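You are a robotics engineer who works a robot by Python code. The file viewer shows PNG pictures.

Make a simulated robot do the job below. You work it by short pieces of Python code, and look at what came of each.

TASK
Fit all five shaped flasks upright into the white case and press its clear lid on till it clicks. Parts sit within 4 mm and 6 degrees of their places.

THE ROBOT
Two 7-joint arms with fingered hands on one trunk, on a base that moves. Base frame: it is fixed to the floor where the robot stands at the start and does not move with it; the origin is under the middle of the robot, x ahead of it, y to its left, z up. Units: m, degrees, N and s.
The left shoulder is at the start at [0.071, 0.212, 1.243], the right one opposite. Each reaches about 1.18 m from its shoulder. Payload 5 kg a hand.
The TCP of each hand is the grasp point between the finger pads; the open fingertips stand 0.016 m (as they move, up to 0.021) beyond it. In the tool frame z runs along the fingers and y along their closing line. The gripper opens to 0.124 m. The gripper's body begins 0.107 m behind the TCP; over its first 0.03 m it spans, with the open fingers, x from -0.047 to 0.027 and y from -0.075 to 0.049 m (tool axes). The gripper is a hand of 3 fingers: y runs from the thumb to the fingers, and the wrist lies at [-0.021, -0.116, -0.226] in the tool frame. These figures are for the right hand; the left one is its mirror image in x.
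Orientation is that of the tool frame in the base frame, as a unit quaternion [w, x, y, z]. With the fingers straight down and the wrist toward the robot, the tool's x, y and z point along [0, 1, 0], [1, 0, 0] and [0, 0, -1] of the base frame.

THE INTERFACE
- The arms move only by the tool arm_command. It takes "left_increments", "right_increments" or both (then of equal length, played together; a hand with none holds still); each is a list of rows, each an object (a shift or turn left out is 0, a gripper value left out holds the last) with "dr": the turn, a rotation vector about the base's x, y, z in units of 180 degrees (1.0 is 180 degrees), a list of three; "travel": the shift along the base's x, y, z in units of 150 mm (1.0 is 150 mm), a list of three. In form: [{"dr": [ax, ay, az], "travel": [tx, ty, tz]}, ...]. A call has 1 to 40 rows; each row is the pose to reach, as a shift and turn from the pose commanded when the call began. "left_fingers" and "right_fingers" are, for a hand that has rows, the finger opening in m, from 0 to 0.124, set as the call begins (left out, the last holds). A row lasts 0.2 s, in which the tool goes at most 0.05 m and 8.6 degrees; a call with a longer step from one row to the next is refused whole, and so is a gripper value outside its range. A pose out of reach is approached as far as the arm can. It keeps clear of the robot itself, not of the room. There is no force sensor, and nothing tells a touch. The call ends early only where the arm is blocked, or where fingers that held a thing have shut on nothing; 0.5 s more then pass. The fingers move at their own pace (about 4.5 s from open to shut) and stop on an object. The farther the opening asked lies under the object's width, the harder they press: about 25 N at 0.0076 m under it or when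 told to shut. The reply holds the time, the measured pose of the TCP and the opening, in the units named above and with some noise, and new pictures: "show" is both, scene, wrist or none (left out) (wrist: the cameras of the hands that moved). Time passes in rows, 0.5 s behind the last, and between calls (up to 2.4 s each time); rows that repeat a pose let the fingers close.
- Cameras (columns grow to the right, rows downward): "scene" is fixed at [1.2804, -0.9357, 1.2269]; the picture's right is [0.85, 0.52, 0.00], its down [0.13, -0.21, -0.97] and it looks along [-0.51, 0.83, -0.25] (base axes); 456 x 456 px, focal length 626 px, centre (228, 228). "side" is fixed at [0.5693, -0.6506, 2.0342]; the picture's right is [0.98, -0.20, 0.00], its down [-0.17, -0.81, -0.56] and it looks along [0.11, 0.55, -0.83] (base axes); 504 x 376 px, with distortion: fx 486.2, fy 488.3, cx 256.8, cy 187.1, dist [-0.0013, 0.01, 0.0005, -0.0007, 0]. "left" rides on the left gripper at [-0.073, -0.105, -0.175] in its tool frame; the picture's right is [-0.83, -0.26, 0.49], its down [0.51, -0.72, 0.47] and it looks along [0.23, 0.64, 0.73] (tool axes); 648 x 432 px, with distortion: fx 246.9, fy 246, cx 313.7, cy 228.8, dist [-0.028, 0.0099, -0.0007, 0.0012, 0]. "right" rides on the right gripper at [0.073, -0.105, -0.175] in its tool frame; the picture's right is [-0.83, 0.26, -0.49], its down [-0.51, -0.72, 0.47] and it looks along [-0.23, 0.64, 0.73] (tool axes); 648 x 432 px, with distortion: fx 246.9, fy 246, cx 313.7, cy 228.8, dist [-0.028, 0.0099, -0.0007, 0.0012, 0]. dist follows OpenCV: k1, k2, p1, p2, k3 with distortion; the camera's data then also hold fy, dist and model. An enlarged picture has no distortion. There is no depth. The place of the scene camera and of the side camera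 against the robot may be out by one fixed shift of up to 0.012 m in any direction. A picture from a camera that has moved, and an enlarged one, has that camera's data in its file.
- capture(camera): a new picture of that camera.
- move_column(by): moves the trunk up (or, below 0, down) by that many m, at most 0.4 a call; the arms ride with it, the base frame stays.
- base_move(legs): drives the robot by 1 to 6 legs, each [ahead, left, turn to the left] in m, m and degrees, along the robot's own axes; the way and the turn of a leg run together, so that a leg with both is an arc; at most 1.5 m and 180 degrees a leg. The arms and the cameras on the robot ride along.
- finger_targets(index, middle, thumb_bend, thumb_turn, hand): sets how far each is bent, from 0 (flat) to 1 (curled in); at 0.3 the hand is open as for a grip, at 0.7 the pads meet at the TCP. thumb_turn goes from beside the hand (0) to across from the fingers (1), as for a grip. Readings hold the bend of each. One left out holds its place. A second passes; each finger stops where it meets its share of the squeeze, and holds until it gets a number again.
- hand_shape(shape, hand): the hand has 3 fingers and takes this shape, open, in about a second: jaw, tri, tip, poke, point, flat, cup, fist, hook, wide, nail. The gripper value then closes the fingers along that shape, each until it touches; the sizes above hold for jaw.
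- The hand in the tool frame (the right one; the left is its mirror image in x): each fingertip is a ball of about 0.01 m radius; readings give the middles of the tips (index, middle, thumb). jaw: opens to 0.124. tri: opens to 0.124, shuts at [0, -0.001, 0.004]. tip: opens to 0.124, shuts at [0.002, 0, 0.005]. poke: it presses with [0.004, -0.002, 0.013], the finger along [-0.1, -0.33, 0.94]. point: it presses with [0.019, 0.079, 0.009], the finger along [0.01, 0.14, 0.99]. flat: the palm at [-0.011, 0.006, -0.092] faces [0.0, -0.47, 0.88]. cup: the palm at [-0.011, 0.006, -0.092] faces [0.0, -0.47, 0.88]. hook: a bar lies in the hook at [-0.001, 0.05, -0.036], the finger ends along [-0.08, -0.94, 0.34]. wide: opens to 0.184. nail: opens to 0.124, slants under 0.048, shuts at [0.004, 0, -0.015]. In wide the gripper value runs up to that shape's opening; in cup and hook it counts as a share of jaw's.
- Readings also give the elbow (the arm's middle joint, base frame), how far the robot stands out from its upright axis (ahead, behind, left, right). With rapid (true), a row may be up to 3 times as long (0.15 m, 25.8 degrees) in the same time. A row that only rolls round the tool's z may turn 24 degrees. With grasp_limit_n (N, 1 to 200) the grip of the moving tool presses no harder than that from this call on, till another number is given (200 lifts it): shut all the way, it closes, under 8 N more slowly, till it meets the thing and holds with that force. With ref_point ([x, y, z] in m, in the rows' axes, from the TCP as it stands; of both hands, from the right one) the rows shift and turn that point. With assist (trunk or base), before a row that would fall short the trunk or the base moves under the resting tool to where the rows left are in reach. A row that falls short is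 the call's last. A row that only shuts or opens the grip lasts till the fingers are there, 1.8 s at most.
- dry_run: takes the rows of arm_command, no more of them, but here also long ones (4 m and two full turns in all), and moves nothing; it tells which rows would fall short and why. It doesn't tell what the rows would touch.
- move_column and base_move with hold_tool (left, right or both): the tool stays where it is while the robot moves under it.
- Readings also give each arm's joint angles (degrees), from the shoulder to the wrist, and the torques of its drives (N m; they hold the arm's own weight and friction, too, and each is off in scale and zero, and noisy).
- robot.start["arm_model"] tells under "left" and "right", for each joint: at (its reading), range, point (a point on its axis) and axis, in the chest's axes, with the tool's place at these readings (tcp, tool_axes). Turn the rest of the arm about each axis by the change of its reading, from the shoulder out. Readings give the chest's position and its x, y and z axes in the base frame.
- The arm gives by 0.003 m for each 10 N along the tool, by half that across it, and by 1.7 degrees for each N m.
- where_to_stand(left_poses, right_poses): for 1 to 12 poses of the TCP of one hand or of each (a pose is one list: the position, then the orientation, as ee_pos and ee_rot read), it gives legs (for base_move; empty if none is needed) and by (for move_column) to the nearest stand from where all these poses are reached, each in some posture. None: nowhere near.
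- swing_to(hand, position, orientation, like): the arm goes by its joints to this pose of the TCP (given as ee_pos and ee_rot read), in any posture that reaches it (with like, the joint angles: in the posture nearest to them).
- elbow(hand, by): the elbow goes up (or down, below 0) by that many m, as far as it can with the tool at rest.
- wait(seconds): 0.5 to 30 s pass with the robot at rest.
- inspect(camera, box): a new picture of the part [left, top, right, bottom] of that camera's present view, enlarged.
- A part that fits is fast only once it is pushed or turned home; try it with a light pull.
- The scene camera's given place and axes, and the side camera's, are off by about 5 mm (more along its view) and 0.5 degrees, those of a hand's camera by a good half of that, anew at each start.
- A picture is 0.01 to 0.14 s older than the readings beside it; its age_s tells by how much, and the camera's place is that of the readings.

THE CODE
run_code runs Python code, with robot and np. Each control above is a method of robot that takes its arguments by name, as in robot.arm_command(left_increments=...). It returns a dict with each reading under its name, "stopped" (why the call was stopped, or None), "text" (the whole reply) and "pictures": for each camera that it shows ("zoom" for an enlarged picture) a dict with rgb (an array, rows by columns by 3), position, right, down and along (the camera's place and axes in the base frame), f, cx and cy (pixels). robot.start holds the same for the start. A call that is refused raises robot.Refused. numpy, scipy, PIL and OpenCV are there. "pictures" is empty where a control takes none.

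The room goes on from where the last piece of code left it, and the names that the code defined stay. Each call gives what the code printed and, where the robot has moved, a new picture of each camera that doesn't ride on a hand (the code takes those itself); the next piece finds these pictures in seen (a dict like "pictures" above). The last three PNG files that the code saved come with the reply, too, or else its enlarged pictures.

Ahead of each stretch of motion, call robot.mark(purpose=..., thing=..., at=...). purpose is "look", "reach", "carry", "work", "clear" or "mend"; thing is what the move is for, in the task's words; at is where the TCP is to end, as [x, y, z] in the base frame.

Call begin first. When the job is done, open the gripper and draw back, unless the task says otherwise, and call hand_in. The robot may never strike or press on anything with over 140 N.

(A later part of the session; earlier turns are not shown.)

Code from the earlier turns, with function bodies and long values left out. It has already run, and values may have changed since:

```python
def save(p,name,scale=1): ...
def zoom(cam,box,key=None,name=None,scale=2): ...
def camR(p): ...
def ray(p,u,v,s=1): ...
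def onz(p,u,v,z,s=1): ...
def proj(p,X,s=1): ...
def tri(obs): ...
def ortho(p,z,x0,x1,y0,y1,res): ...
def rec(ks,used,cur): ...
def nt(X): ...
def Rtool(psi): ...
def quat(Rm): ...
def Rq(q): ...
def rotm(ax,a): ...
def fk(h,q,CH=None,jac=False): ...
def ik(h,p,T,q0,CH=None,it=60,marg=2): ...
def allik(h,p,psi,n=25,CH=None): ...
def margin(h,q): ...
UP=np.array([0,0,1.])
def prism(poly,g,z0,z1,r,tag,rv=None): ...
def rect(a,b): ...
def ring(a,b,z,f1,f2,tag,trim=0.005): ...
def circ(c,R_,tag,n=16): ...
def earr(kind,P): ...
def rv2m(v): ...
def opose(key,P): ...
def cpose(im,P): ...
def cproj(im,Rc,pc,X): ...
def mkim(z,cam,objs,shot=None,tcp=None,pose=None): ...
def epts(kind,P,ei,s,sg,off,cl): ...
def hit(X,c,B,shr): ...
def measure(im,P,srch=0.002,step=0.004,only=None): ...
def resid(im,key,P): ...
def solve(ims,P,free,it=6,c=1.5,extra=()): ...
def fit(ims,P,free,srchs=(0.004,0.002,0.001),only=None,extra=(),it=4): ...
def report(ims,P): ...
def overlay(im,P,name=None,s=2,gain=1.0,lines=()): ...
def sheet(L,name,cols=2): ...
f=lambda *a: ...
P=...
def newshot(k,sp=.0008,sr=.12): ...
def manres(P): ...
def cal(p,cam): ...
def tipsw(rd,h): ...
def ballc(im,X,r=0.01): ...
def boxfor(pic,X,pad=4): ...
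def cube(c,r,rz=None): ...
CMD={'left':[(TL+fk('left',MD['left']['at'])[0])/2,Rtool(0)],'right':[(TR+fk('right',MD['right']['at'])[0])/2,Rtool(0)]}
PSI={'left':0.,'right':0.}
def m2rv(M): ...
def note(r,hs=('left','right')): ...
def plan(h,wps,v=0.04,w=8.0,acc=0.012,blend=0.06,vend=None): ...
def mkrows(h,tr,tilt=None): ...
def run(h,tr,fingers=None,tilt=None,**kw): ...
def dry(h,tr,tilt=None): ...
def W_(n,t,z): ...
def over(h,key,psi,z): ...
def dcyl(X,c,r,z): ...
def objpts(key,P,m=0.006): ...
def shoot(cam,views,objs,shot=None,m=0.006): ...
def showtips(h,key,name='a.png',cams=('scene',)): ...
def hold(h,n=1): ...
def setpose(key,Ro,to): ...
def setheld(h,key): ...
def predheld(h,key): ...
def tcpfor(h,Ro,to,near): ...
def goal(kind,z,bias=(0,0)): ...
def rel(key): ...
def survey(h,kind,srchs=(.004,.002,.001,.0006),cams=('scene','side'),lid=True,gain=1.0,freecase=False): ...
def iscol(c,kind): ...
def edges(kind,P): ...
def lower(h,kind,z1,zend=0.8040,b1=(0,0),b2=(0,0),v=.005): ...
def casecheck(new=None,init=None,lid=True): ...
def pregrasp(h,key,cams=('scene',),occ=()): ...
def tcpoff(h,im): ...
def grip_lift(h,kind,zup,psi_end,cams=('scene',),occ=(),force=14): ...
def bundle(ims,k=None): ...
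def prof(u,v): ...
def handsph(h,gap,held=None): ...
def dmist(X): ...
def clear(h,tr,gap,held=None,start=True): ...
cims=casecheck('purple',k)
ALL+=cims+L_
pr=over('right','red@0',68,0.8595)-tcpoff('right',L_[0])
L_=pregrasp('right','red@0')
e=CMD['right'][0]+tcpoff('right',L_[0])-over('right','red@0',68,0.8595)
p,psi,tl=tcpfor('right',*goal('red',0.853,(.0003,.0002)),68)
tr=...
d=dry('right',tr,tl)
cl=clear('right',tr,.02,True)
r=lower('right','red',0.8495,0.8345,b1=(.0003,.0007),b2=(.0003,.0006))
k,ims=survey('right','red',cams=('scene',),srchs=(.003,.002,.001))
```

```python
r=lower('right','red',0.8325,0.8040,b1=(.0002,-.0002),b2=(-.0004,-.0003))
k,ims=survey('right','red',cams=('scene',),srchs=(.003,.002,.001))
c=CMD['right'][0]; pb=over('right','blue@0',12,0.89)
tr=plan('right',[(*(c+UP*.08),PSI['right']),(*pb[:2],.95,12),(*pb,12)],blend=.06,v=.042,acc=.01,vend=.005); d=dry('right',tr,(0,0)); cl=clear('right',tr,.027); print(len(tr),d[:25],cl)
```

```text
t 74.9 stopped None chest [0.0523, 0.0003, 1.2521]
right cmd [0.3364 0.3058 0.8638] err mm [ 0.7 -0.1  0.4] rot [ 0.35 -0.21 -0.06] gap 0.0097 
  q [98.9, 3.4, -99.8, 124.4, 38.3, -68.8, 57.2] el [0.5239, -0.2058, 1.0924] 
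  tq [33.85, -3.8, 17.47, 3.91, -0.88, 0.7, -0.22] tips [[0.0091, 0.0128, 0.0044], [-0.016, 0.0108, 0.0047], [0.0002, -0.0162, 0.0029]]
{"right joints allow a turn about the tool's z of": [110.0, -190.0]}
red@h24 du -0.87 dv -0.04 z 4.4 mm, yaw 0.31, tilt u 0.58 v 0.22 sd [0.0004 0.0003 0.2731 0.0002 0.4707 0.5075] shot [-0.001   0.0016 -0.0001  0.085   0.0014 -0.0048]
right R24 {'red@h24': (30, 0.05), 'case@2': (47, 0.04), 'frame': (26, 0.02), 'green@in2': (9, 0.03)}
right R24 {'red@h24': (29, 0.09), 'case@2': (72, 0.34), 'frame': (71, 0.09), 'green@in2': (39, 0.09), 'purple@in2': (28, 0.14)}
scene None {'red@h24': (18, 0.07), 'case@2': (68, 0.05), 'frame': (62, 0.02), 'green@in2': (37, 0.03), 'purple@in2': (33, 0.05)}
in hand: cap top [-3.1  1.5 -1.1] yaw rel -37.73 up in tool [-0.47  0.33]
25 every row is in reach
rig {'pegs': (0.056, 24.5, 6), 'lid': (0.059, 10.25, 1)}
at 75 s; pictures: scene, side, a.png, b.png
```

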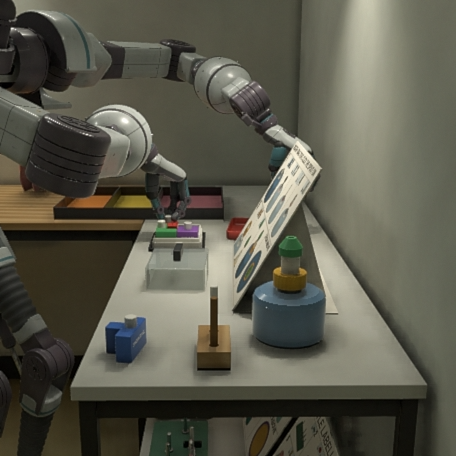

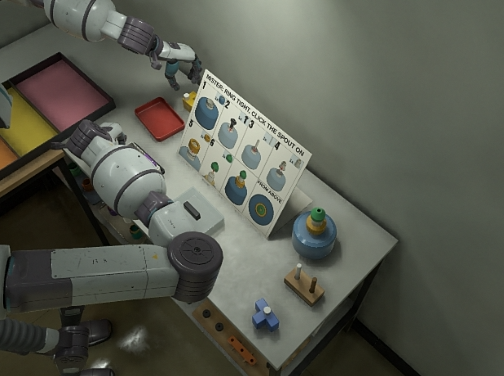

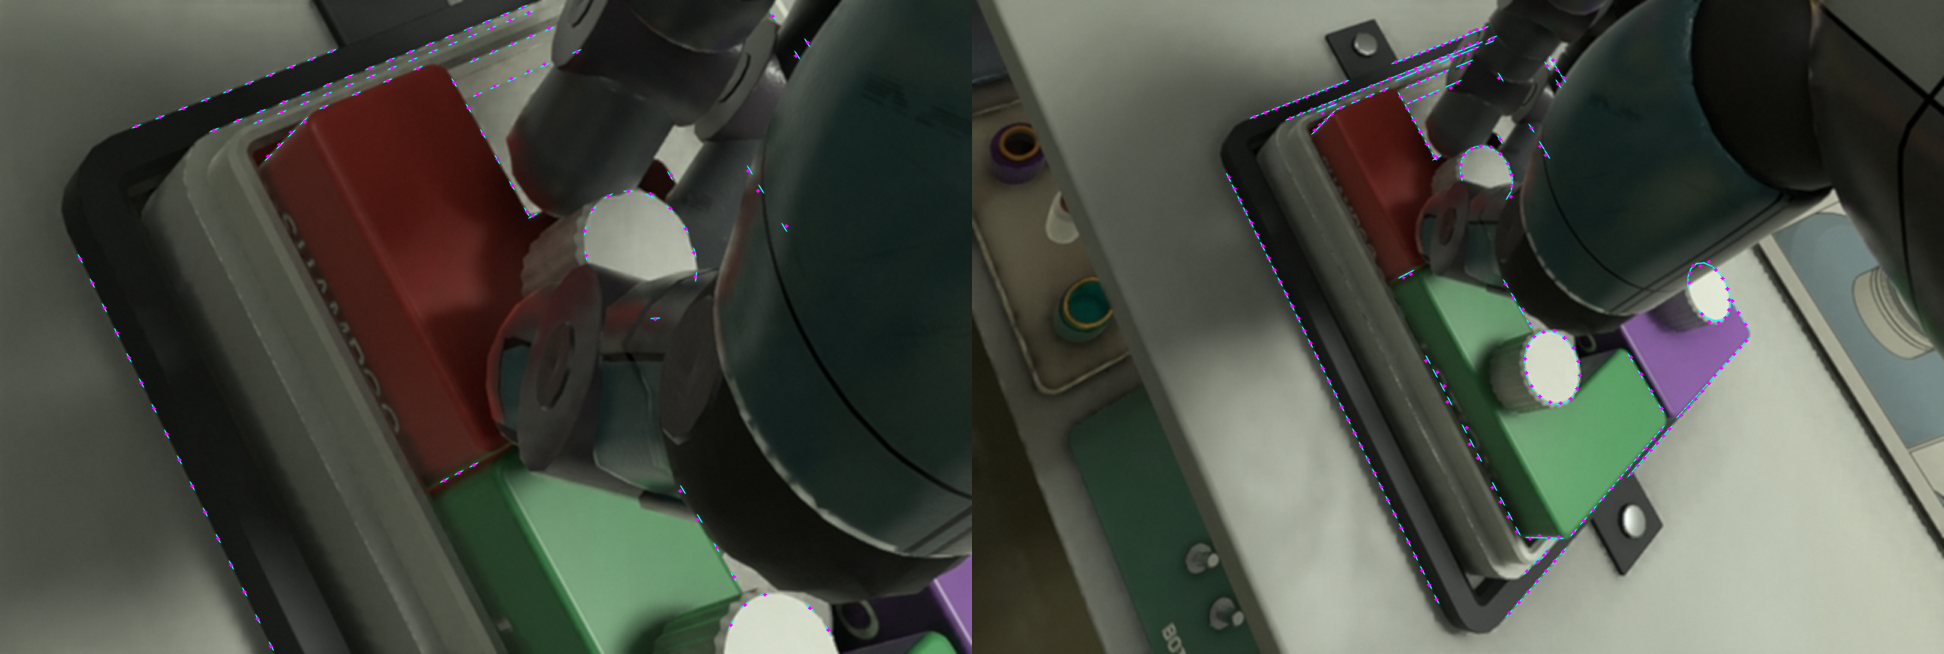

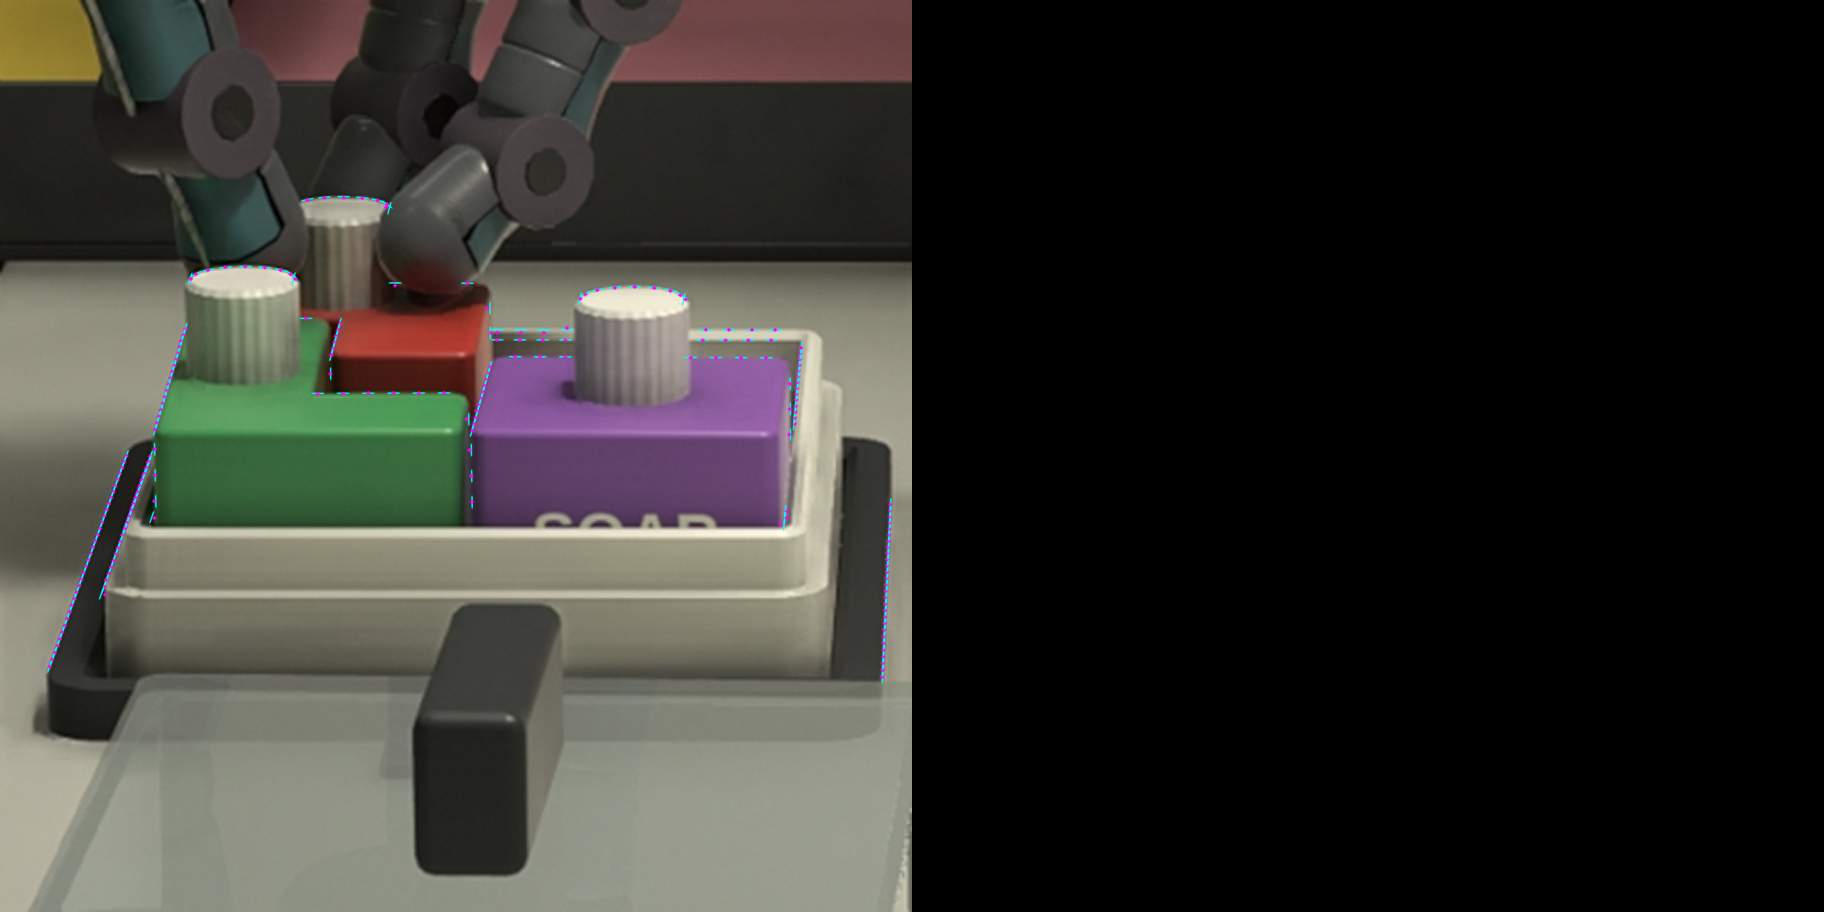

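```python
robot.mark(purpose='clear',thing='red flask',at=c.tolist())
r=run('right',hold('right'),fingers=0.026)
robot.mark(purpose='reach',thing='blue flask',at=over('right','blue@0',12,0.8593).tolist())
r=run('right',tr,tilt=(0,0))
cims=casecheck('red',k)
L_=pregrasp('right','blue@0'); print(tcpoff('right',L_[0]))
sheet([overlay(im,P,s=2) for im in cims],'c.png')
```

```text
t 76.3 stopped None chest [0.0523, 0.0003, 1.252]
right cmd [0.3364 0.3058 0.8638] err mm [ 0.6 -0.1  0.4] rot [ 0.15 -0.06 -0.06] gap 0.0289 
  q [98.9, 3.4, -99.8, 124.4, 38.3, -68.8, 57.2] el [0.5239, -0.2058, 1.0924] 
  tq [33.62, -3.6, 17.76, 4.04, -1.08, 0.77, -0.17] tips [[0.0091, 0.0231, 0.0043], [-0.0161, 0.0229, 0.0039], [0.0, -0.0236, 0.0031]]
{"right joints allow a turn about the tool's z of": [110.0, -190.0]}
t 81.6 stopped None chest [0.0524, 0.0003, 1.252]
right cmd [ 0.6836 -0.2464  0.89  ] err mm [-0.8 -0.  -1.2] rot [0.06 0.25 0.02] gap 0.0287 
  q [101.3, 64.9, -88.4, 119.5, 49.0, -57.3, 53.7] el [0.2967, -0.6305, 1.1811] 
  tq [32.42, 6.27, 18.75, 1.65, -0.95, 0.9, -0.12] tips [[0.0091, 0.0231, 0.0043], [-0.0161, 0.0229, 0.0039], [0.0, -0.0236, 0.0031]]
{"right joints allow a turn about the tool's z of": [120.0, -210.0]}
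case moved [-0.06 -0.05] -0.03 [ 0.3759  0.2992 32.6494]
green@in3 du -0.12 dv 0.46 z 4.3 mm, yaw 1.02, tilt u 0.00 v 0.00
purple@in3 du 0.68 dv -0.43 z 4.3 mm, yaw -0.77, tilt u 0.00 v 0.00
red@in3 du -0.65 dv -0.34 z 4.3 mm, yaw 0.59, tilt u 0.00 v 0.00
scene None {'case@3': (38, 0.07), 'frame': (28, 0.06), 'green@in3': (18, 0.04), 'purple@in3': (33, 0.04), 'red@in3': (25, 0.04)}
side None {'case@3': (143, 0.05), 'frame': (88, 0.03), 'green@in3': (43, 0.06), 'purple@in3': (46, 0.04), 'red@in3': (42, 0.04)}
right R25 {'blue@0': (68, 0.04)}
scene None {'blue@0': (72, 0.07)}
shot [ 0.0007  0.0021 -0.0011  0.088  -0.0398  0.0086]
camera in commanded tool frame [  75.8 -105.3 -176.3] cmd tcp in cam [  5.3  45.2 214.1]
[ 0.001   0.0021 -0.0005]
at 82 s; pictures: scene, side, a.png
```

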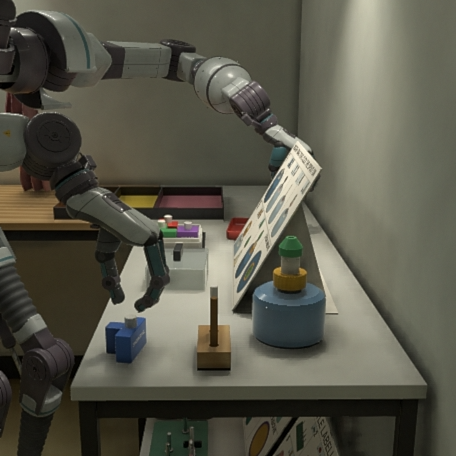

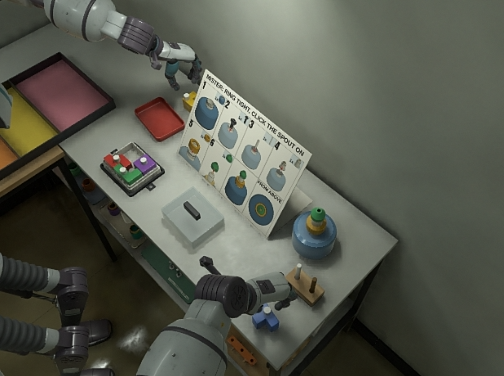

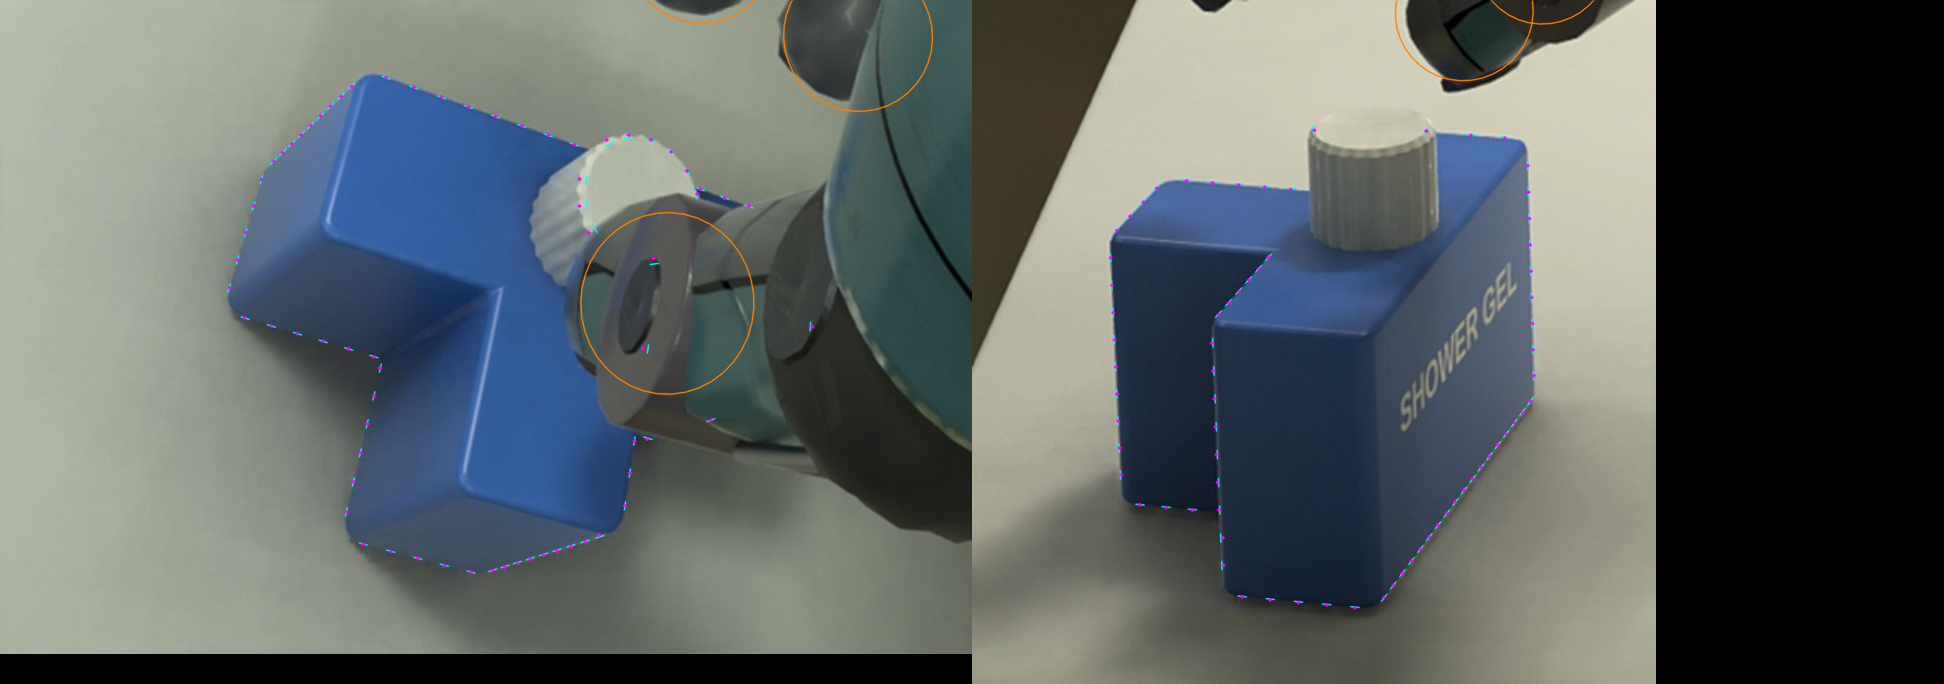

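```python
ALL+=cims+L_
CAPT={'right':f(-.0038,.0003,0),'left':f(.0038,.0003,0)}
pb=over('right','blue@0',12,0.8593)-tcpoff('right',L_[0])
r=run('right',plan('right',[(*pb,12)],v=.012,acc=.005,vend=.003))
L_=pregrasp('right','blue@0'); e=CMD['right'][0]+tcpoff('right',L_[0])-over('right','blue@0',12,0.8593); print(e)
assert np.abs(e).max()<.0015 and r['stopped'] is None
k=grip_lift('right','blue',0.93,114)
```

```text
t 83.1 stopped None chest [0.0524, 0.0002, 1.2517]
right cmd [ 0.6823 -0.2483  0.8598] err mm [0.2 0.2 0. ] rot [0.14 0.18 0.02] gap 0.0287 
  q [99.7, 64.6, -90.3, 118.4, 46.1, -54.9, 55.0] el [0.2957, -0.6318, 1.1737] 
  tq [31.79, 7.17, 18.37, 2.05, -0.74, 0.58, -0.21] tips [[0.0091, 0.0231, 0.0043], [-0.0161, 0.0229, 0.0039], [0.0, -0.0236, 0.0031]]
{"right joints allow a turn about the tool's z of": [120.0, -210.0]}
right R26 {'blue@0': (67, 0.04)}
scene None {'blue@0': (66, 0.08)}
shot [ 0.0009  0.0014 -0.0001  0.0343 -0.0236 -0.0023]
camera in commanded tool frame [  74.7 -105.8 -176.5] cmd tcp in cam [  4.7  44.8 214.3]
[-0.0001 -0.0007  0.0002]
t 84.8 stopped None chest [0.0523, 0.0003, 1.2517]
right cmd [ 0.6823 -0.2483  0.8598] err mm [-0.1  0.  -0.2] rot [0.14 0.18 0.02] gap 0.012 
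  q [99.7, 64.6, -90.3, 118.4, 46.0, -54.8, 55.0] el [0.2957, -0.6318, 1.1737] 
  tq [31.81, 7.18, 18.38, 2.0, -1.02, 0.85, -0.17] tips [[0.0088, 0.0143, 0.0053], [-0.0158, 0.0115, 0.0038], [-0.0001, -0.0171, 0.0029]]
{"right joints allow a turn about the tool's z of": [120.0, -210.0]}
[ 0.6842 -0.2502 20.3449  0.8001  0.1367 -0.0048] [0.0004 0.0005 0.1111 0.0003 0.1809 0.166 ]
right R27 {'blue@h25': (61, 0.03)}
scene None {'blue@h25': (69, 0.08)}
in hand: cap top [-2.4  1.4 -0.8] yaw rel 8.34 up in tool [-0.13 -0.03]
t 86.4 stopped None chest [0.0545, 0.0008, 1.2513]
right cmd [ 0.6823 -0.2483  0.93  ] err mm [-1.5  0.8  1.3] rot [0.06 0.25 0.02] gap 0.0093 
  q [105.3, 66.0, -87.9, 121.1, 53.3, -59.8, 52.2] el [0.2975, -0.632, 1.2005] 
  tq [33.23, 4.84, 19.32, 0.93, -0.87, 0.95, -0.15] tips [[0.0094, 0.013, 0.0043], [-0.0163, 0.0108, 0.0054], [0.0007, -0.016, 0.003]]
{"right joints allow a turn about the tool's z of": [120.0, -210.0]}
[ 0.6835 -0.2501 19.4512  0.8697 -0.1924  0.4355] [0.0004 0.0005 0.1075 0.0003 0.1598 0.1589]
right R28 {'blue@h26': (60, 0.04)}
scene None {'blue@h26': (70, 0.04)}
in hand: cap top [-1.9  1.3 -0.2] yaw rel 7.45 up in tool [0.1  0.47]
at 86 s; pictures: scene, side, a.png
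```

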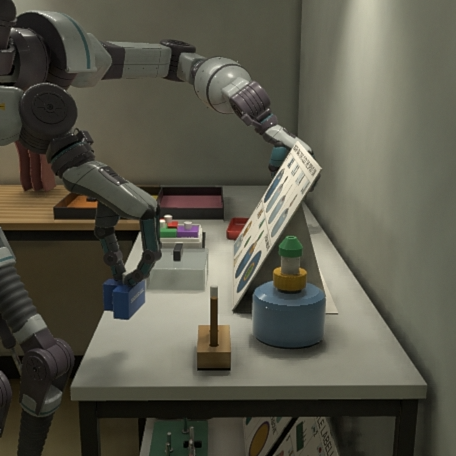

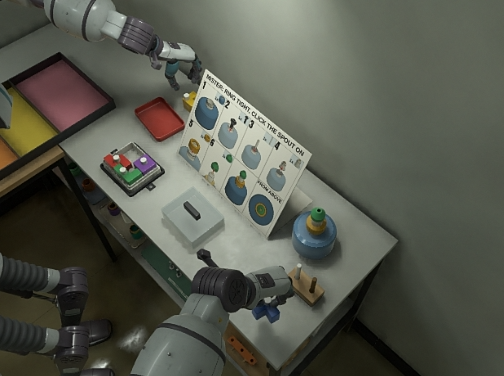

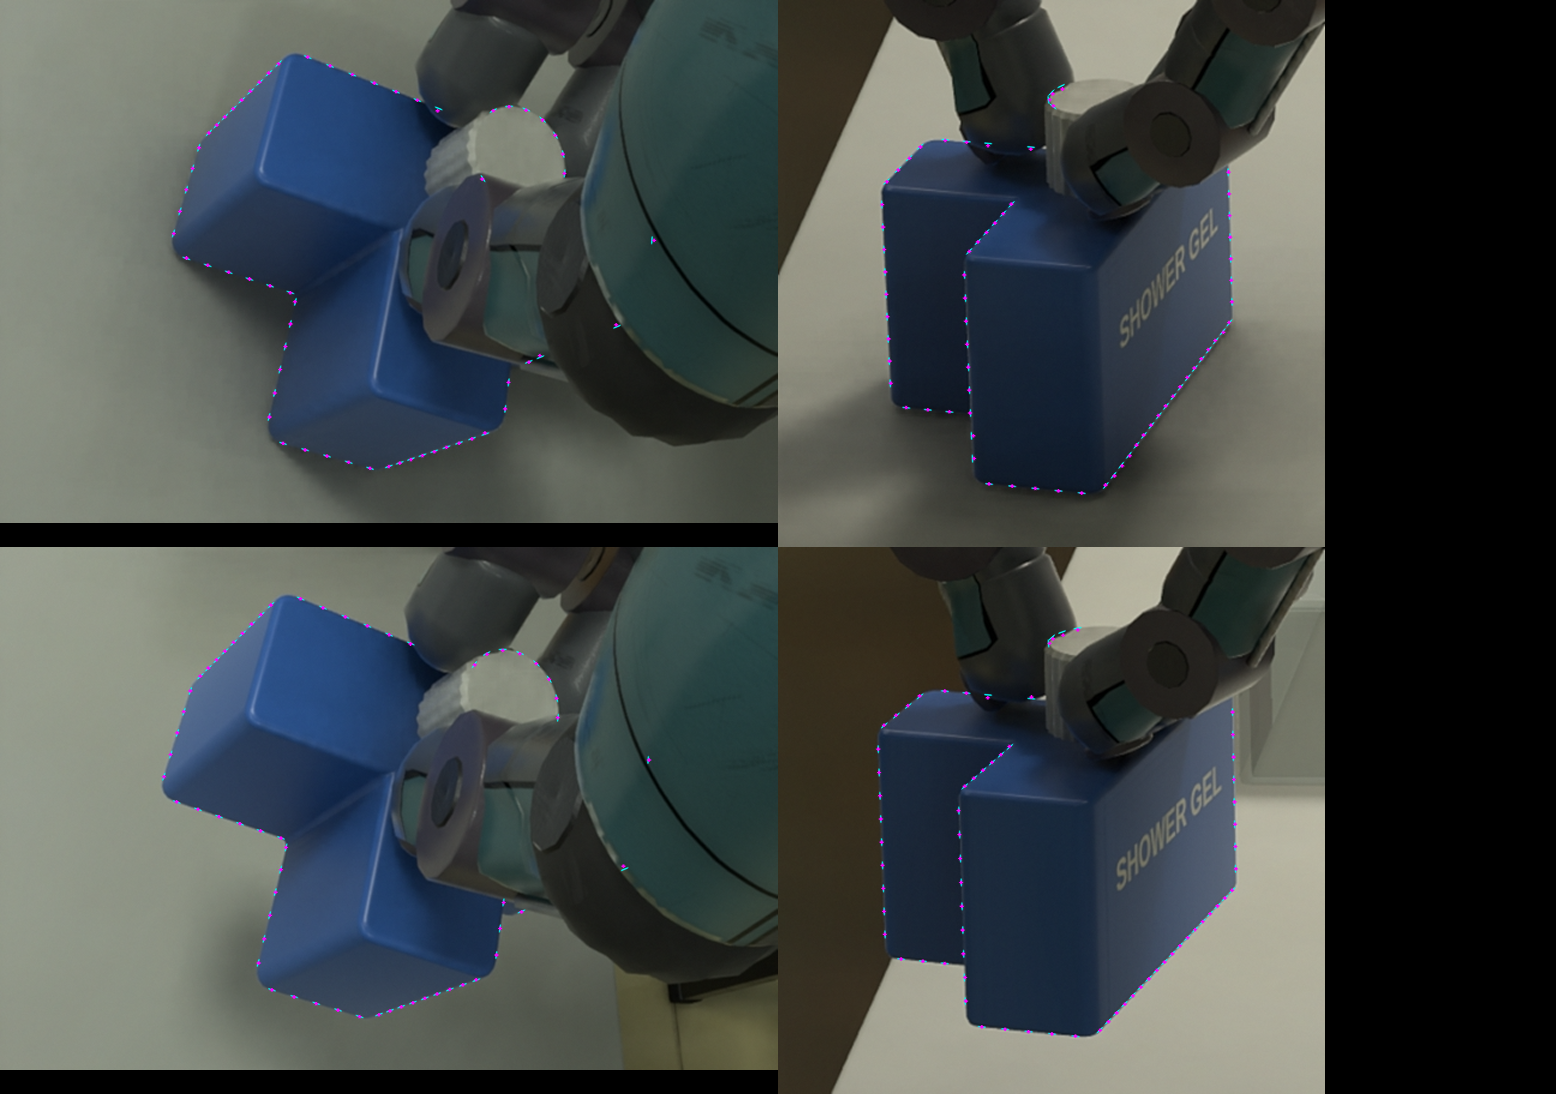

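```python
p,psi,tl=tcpfor('right',*goal('blue',0.853,(0,0)),114); print(p,psi,tl)
tr=plan('right',[(*W_(.455,-.42,.972),38),(*p[:2],.97,psi),(*p,psi)],blend=.05,v=.036,acc=.007,vend=.005); d=dry('right',tr,tl); cl=clear('right',tr,.02,True); print(len(tr),d[:200],cl)
assert d.startswith('every') and min(v[0] for v in cl.values())>.018
r=run('right',tr,tilt=tl)
k,ims=survey('right','blue',cams=('scene',)); bundle(ims,k); setheld('right',k)
```

```text
[0.3577 0.348  0.9132] 115.19816833080779 [0.3801 0.2867]
27 every row is in reach
right fingertips at the last pose, as now bent (base frame): [[0.344, 0.356, 0.908], [0.367, 0.365, 0.908], [0.364, 0.334, 0.91]] {'pegs': (0.067, 0.0, 22), 'lid': (0.032, 11.5, 22)}
t 92.1 stopped None chest [0.0546, 0.0009, 1.2512]
right cmd [0.3577 0.348  0.9132] err mm [-0.8  0.1  0.6] rot [ 0.04 -0.07 -0.13] gap 0.0092 
  q [105.8, 0.1, -94.2, 109.1, 82.4, -52.6, -7.2] el [0.5403, -0.1768, 1.1486] 
  tq [38.72, -2.88, 20.75, 2.18, 0.13, 1.42, -0.14] tips [[0.0094, 0.013, 0.0043], [-0.0163, 0.0108, 0.0054], [0.0011, -0.0165, 0.0035]]
{"right joints allow a turn about the tool's z of": [140.0, -60.0]}
blue@h27 du 0.76 dv 0.89 z 53.3 mm, yaw -0.87, tilt u 0.52 v -0.24 sd [0.0001 0.0001 0.1332 0.0001 0.1953 0.1523] shot [-0.0018 -0.0003 -0.0001  0.0913  0.1072 -0.0449]
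right R29 {'blue@h27': (54, 0.07), 'case@3': (11, 0.03), 'frame': (3, 0.09), 'green@in3': (3, 0.08), 'red@in3': (36, 0.08)}
right R29 {'blue@h27': (51, 0.11), 'case@3': (45, 0.06), 'frame': (31, 0.08), 'green@in3': (54, 0.12), 'purple@in3': (41, 0.04), 'red@in3': (44, 0.12)}
scene None {'blue@h27': (70, 0.09), 'case@3': (68, 0.09), 'frame': (62, 0.03), 'green@in3': (36, 0.08), 'purple@in3': (33, 0.06), 'red@in3': (27, 0.04)}
in hand: cap top [-2.3  1.7 -0.6] yaw rel 6.58 up in tool [ 0.27 -0.08]
right R29 {'blue@h27': (54, 0.08), 'case@3': (11, 0.05), 'frame': (3, 0.06), 'green@in3': (3, 0.07), 'red@in3': (37, 0.1)}
right R29 {'blue@h27': (51, 0.11), 'case@3': (45, 0.05), 'frame': (31, 0.1), 'green@in3': (52, 0.11), 'purple@in3': (41, 0.04), 'red@in3': (44, 0.12)}
scene None {'blue@h27': (70, 0.09), 'case@3': (67, 0.07), 'frame': (62, 0.03), 'green@in3': (37, 0.06), 'purple@in3': (33, 0.07), 'red@in3': (28, 0.05)}
green@in3 du -0.21 dv 0.52 z 4.3 mm, yaw 0.86, tilt u 0.00 v 0.00
purple@in3 du 0.65 dv -0.50 z 4.3 mm, yaw -0.79, tilt u 0.00 v 0.00
red@in3 du -0.64 dv -0.32 z 4.3 mm, yaw 0.47, tilt u 0.00 v 0.00
blue@h27 du 0.77 dv 0.87 z 53.3 mm, yaw -0.91, tilt u 0.49 v -0.23
in hand: cap top [-2.6  2.1 -0.6] yaw rel 6.55 up in tool [ 0.26 -0.05]
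at 92 s; pictures: scene, side, a.png, b.png
```

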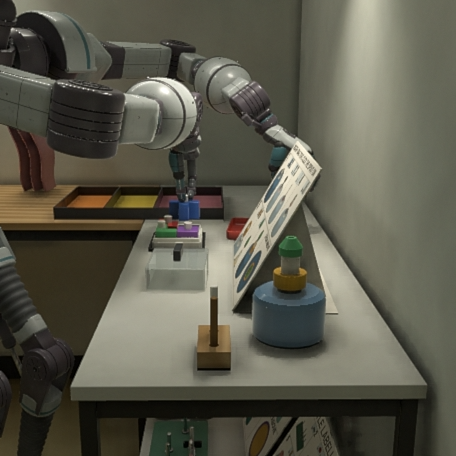

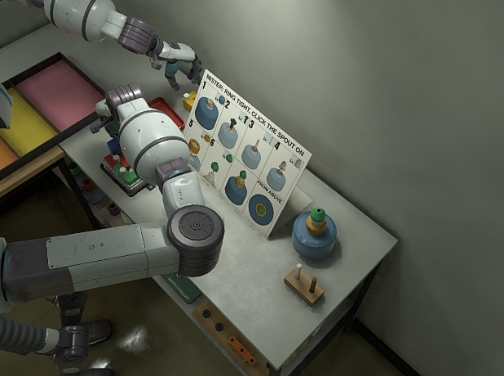

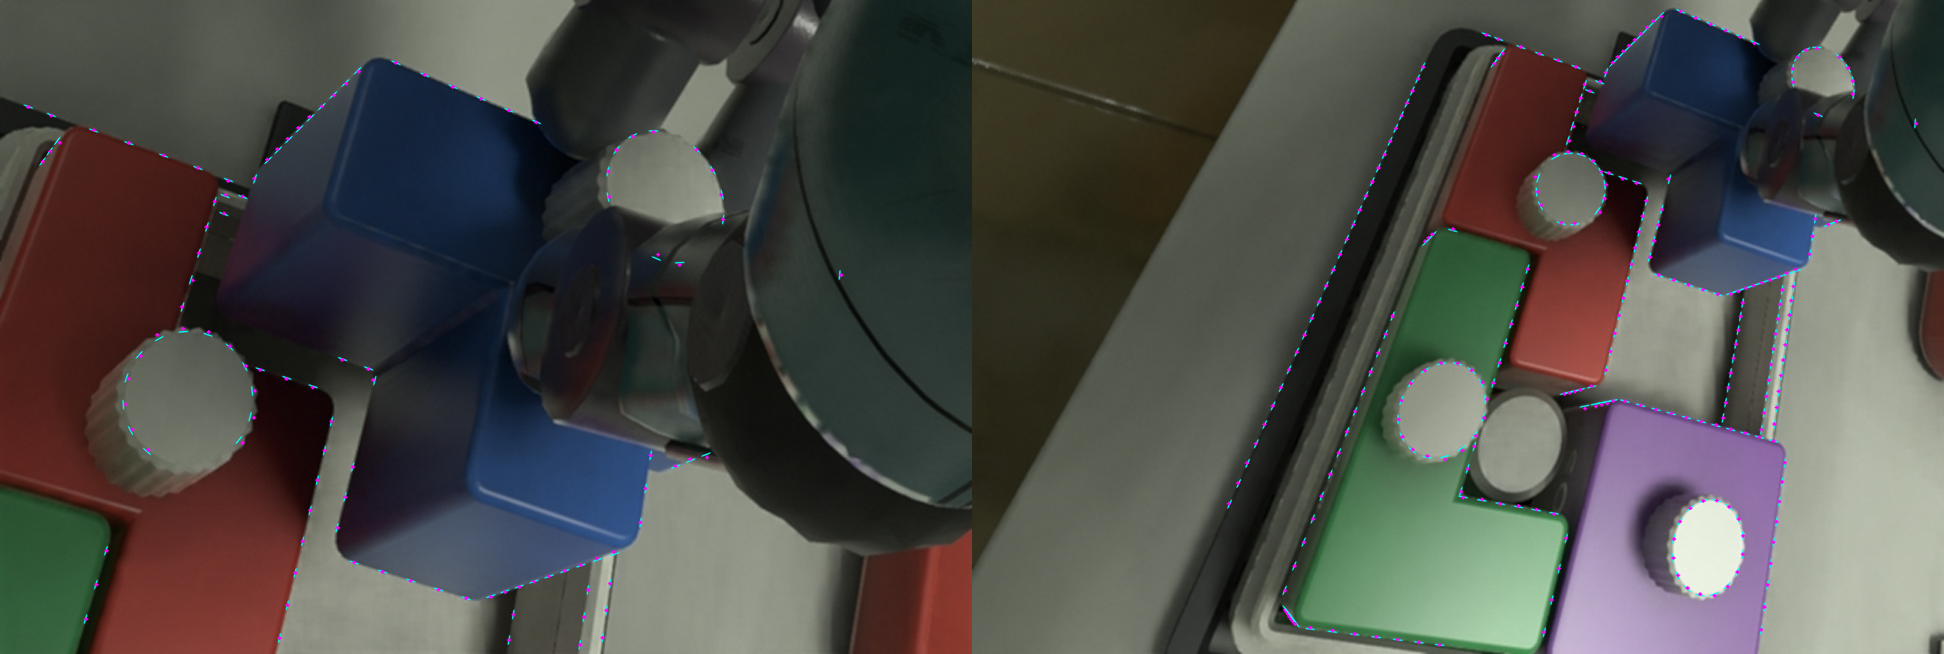

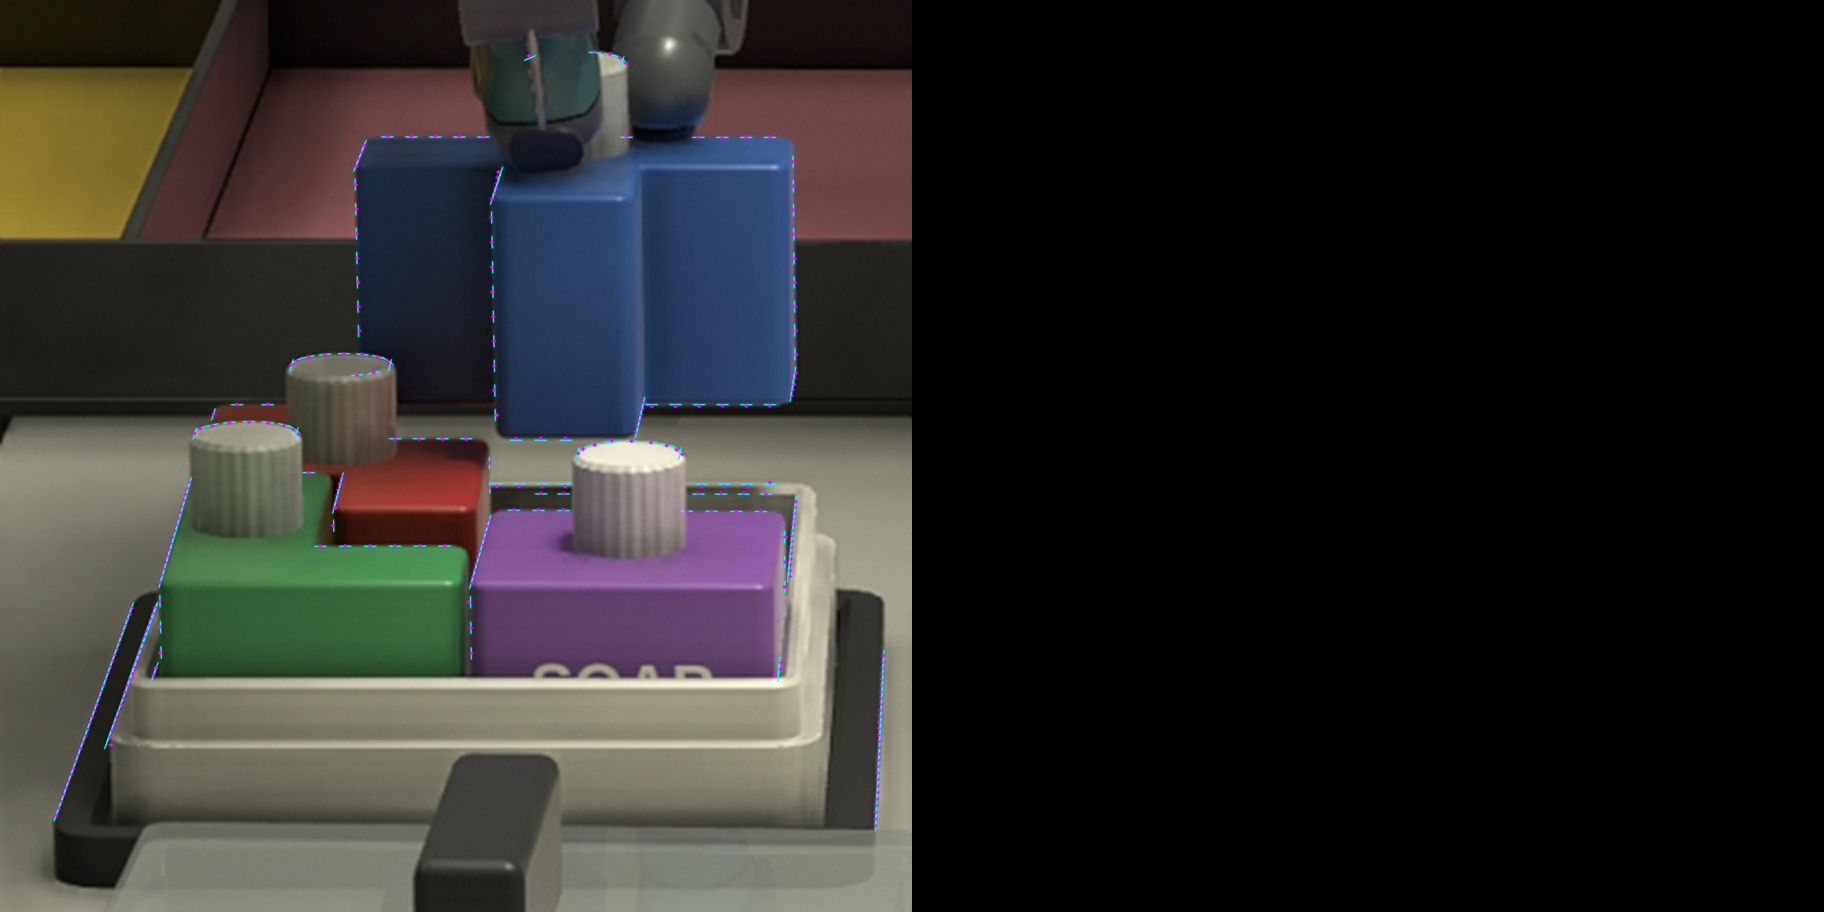

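```python
r=lower('right','blue',0.8495,0.8345,b1=(.0001,.0004),b2=(-.0001,.0002))
k,ims=survey('right','blue',cams=('scene',),srchs=(.003,.002,.001))
```

```text
t 93.8 stopped None chest [0.0529, -0.0004, 1.253]
right cmd [0.3573 0.3475 0.8944] err mm [-0.4 -1.1  1.3] rot [-0.12 -0.04 -0.09] gap 0.0092 
  q [104.8, -0.2, -95.7, 107.9, 82.5, -52.0, -9.0] el [0.5376, -0.1723, 1.142] 
  tq [37.26, -2.92, 19.78, 2.07, 0.17, 1.36, -0.23] tips [[0.0094, 0.013, 0.0043], [-0.0163, 0.0108, 0.0054], [0.0011, -0.0165, 0.0035]]
{"right joints allow a turn about the tool's z of": [140.0, -50.0]}
blue@h28 du -0.04 dv -0.02 z 35.4 mm, yaw -0.07, tilt u 0.05 v 0.15 sd [0.0001 0.0001 0.1518 0.0001 0.2203 0.1744] shot [-0.0006  0.0007  0.0007  0.0568  0.0187  0.0291]
right R30 {'blue@h28': (44, 0.06), 'case@3': (14, 0.01), 'frame': (1, 0.13), 'green@in3': (4, 0.03), 'red@in3': (29, 0.06)}
right R30 {'blue@h28': (44, 0.14), 'case@3': (49, 0.04), 'frame': (32, 0.12), 'green@in3': (50, 0.13), 'purple@in3': (40, 0.05), 'red@in3': (39, 0.14)}
scene None {'blue@h28': (51, 0.12), 'case@3': (52, 0.05), 'frame': (62, 0.03), 'green@in3': (37, 0.07), 'purple@in3': (33, 0.04), 'red@in3': (20, 0.05)}
in hand: cap top [-2.8  1.8 -1.5] yaw rel 6.48 up in tool [ 0.11 -0.08]
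at 94 s; pictures: scene, side, a.png, b.png
```

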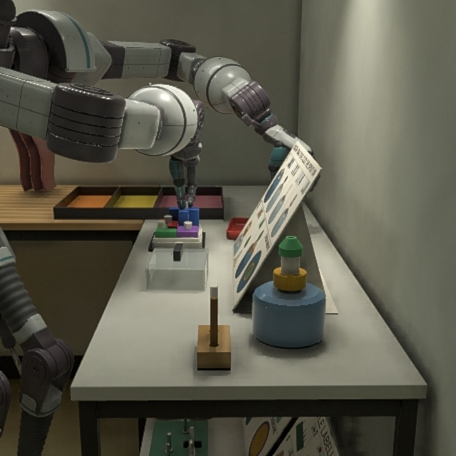

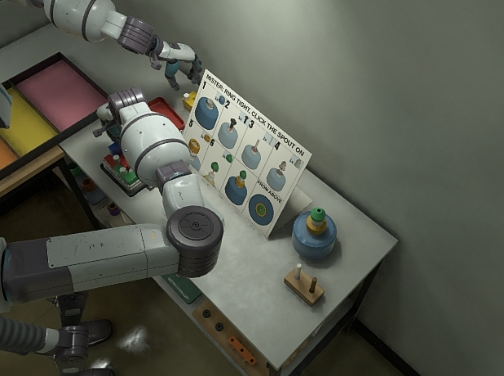

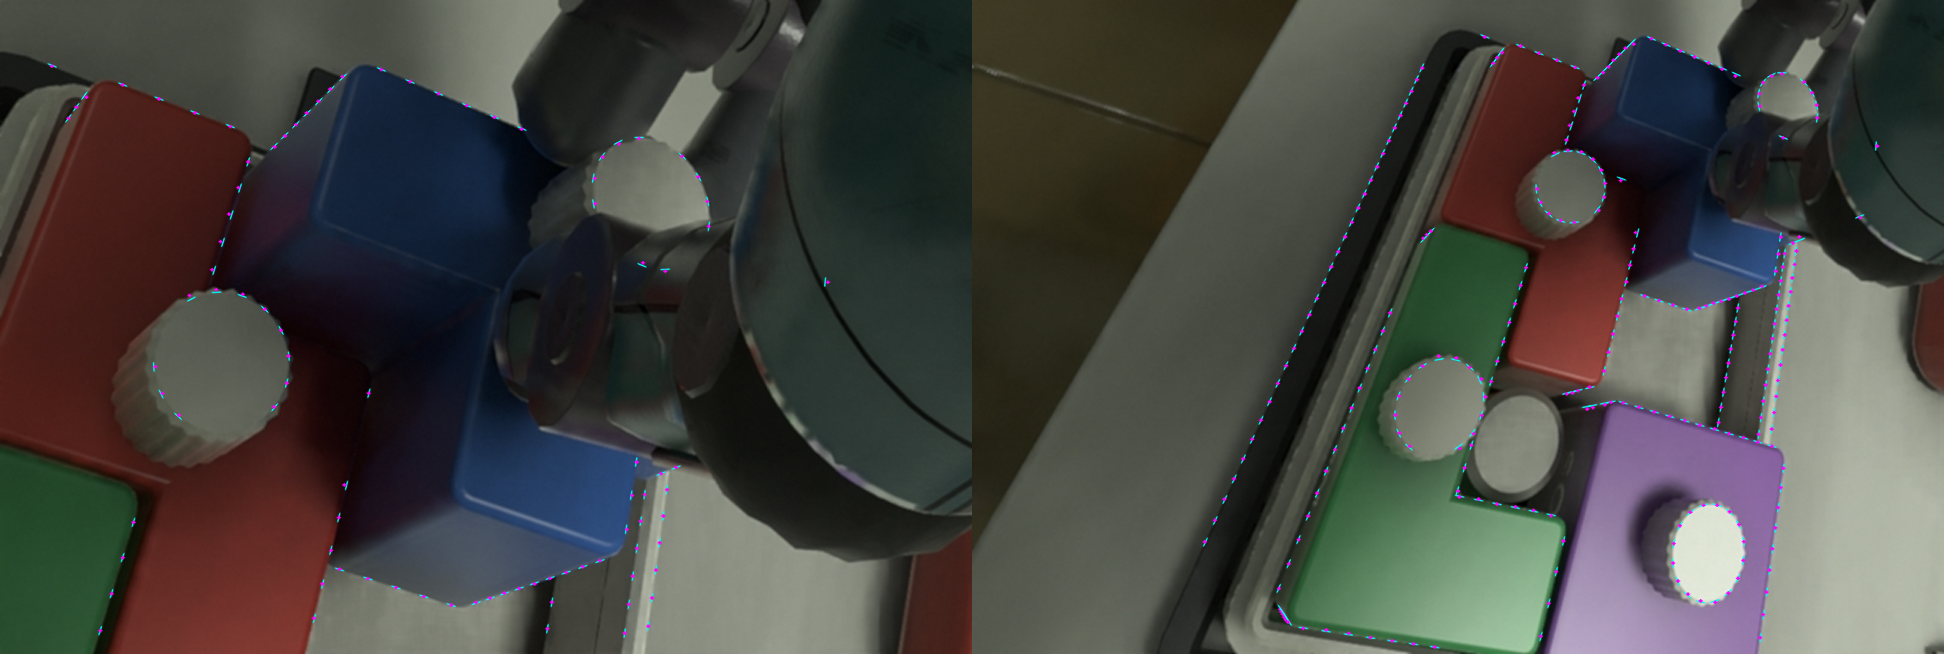

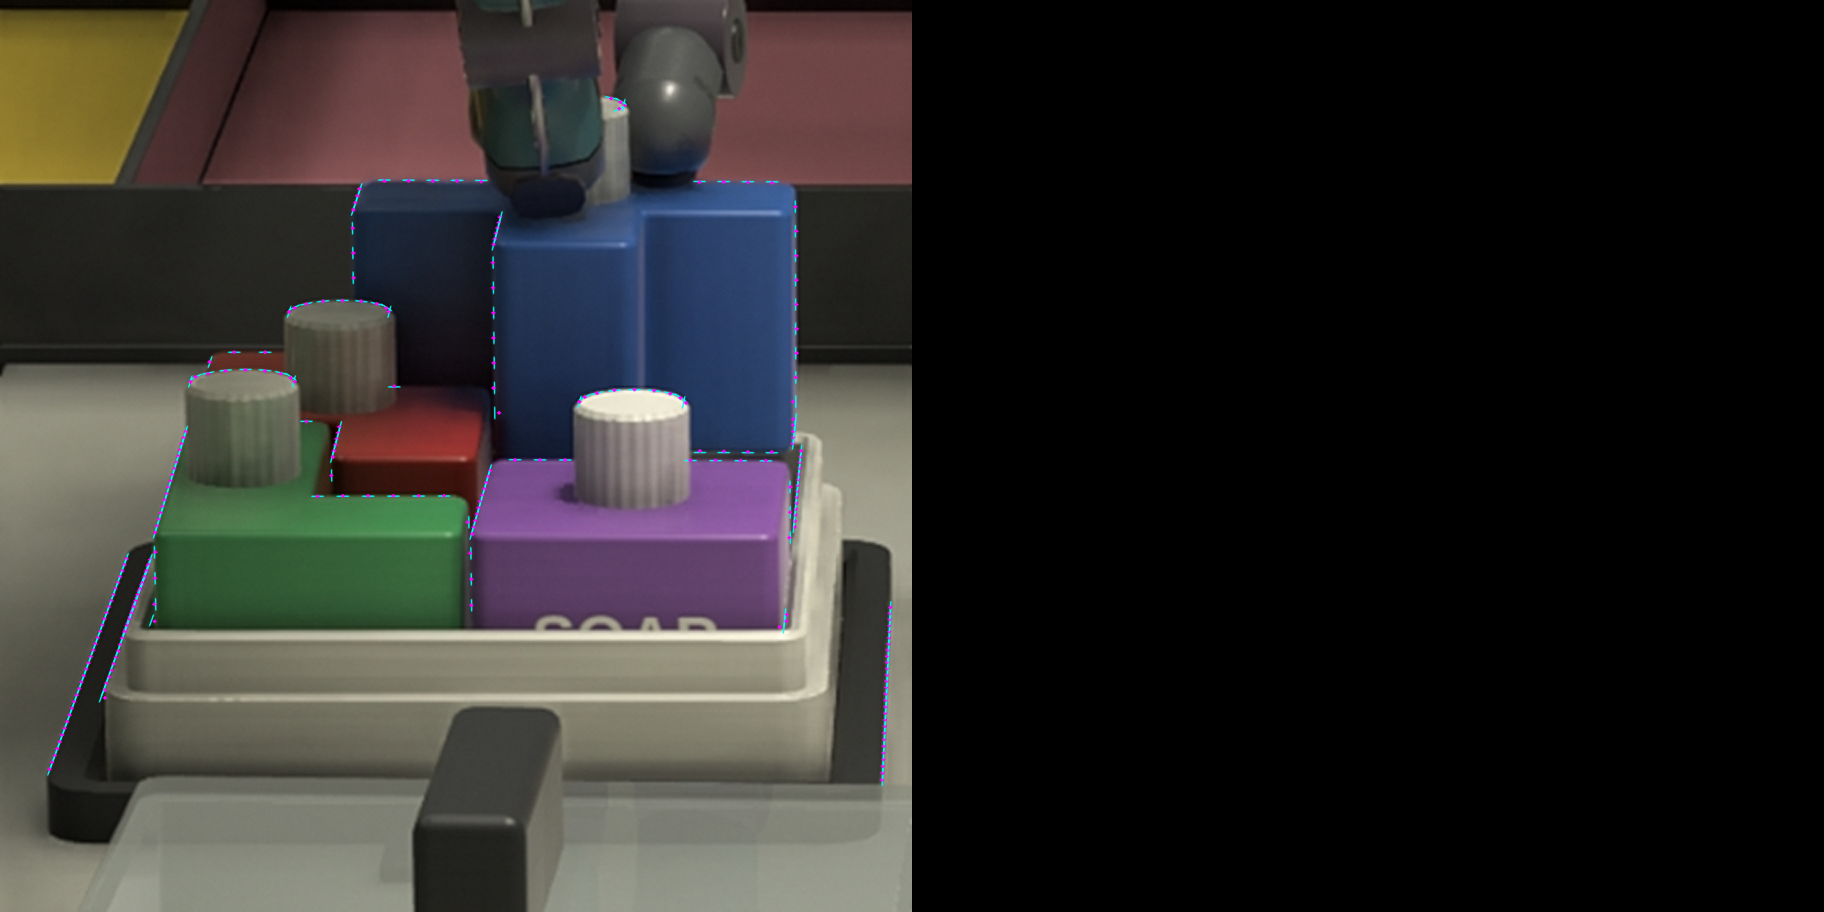

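```python
r=lower('right','blue',0.8325,0.8041,b1=(-.0001,0),b2=(-.0004,.0003))
k,ims=survey('right','blue',cams=('scene',),srchs=(.003,.002,.001))
c=CMD['right'][0]; LY=P['lid@0'][2]; pl_=over('right','lid@0',LY,1.0)
tr=plan('right',[(*(c+UP*.09),PSI['right']),(*pl_,LY)],blend=.06,v=.04,acc=.01); d=dry('right',tr,(0,0)); cl=clear('right',tr,.027); print(len(tr),d[:200],cl,LY)
```

```text
t 95.9 stopped None chest [0.0529, -0.0004, 1.253]
right cmd [0.3567 0.3475 0.8631] err mm [-0.1  0.1  0.5] rot [-0.26  0.08 -0.27] gap 0.0097 
  q [102.5, -0.2, -97.5, 106.8, 80.4, -50.8, -9.9] el [0.5328, -0.1771, 1.1213] 
  tq [37.55, -3.68, 19.53, 3.16, 0.29, 1.18, -0.15] tips [[0.0094, 0.013, 0.0043], [-0.0154, 0.0114, 0.0047], [0.0011, -0.0165, 0.0035]]
{"right joints allow a turn about the tool's z of": [140.0, -60.0]}
blue@h29 du -1.08 dv 0.48 z 4.3 mm, yaw 0.52, tilt u -0.05 v 0.41 sd [0.0002 0.0002 0.208  0.0001 0.2774 0.2436] shot [-0.0003 -0.0002  0.      0.0848  0.0252 -0.0667]
right R31 {'blue@h29': (34, 0.09), 'case@3': (15, 0.01), 'green@in3': (6, 0.04), 'red@in3': (29, 0.08)}
right R31 {'blue@h29': (33, 0.07), 'case@3': (47, 0.05), 'frame': (35, 0.11), 'green@in3': (39, 0.13), 'purple@in3': (37, 0.03), 'red@in3': (39, 0.1)}
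scene None {'blue@h29': (23, 0.14), 'case@3': (51, 0.05), 'frame': (62, 0.03), 'green@in3': (37, 0.06), 'purple@in3': (33, 0.05), 'red@in3': (23, 0.05)}
in hand: cap top [-2.5  2.  -1.7] yaw rel 7.0 up in tool [-0.29  0.01]
17 every row is in reach
right fingertips at the last pose, as now bent (base frame): [[0.544, 0.093, 0.995], [0.554, 0.071, 0.996], [0.523, 0.072, 0.997]] {} 30.437217883031586
at 96 s; pictures: scene, side, a.png, b.png
```

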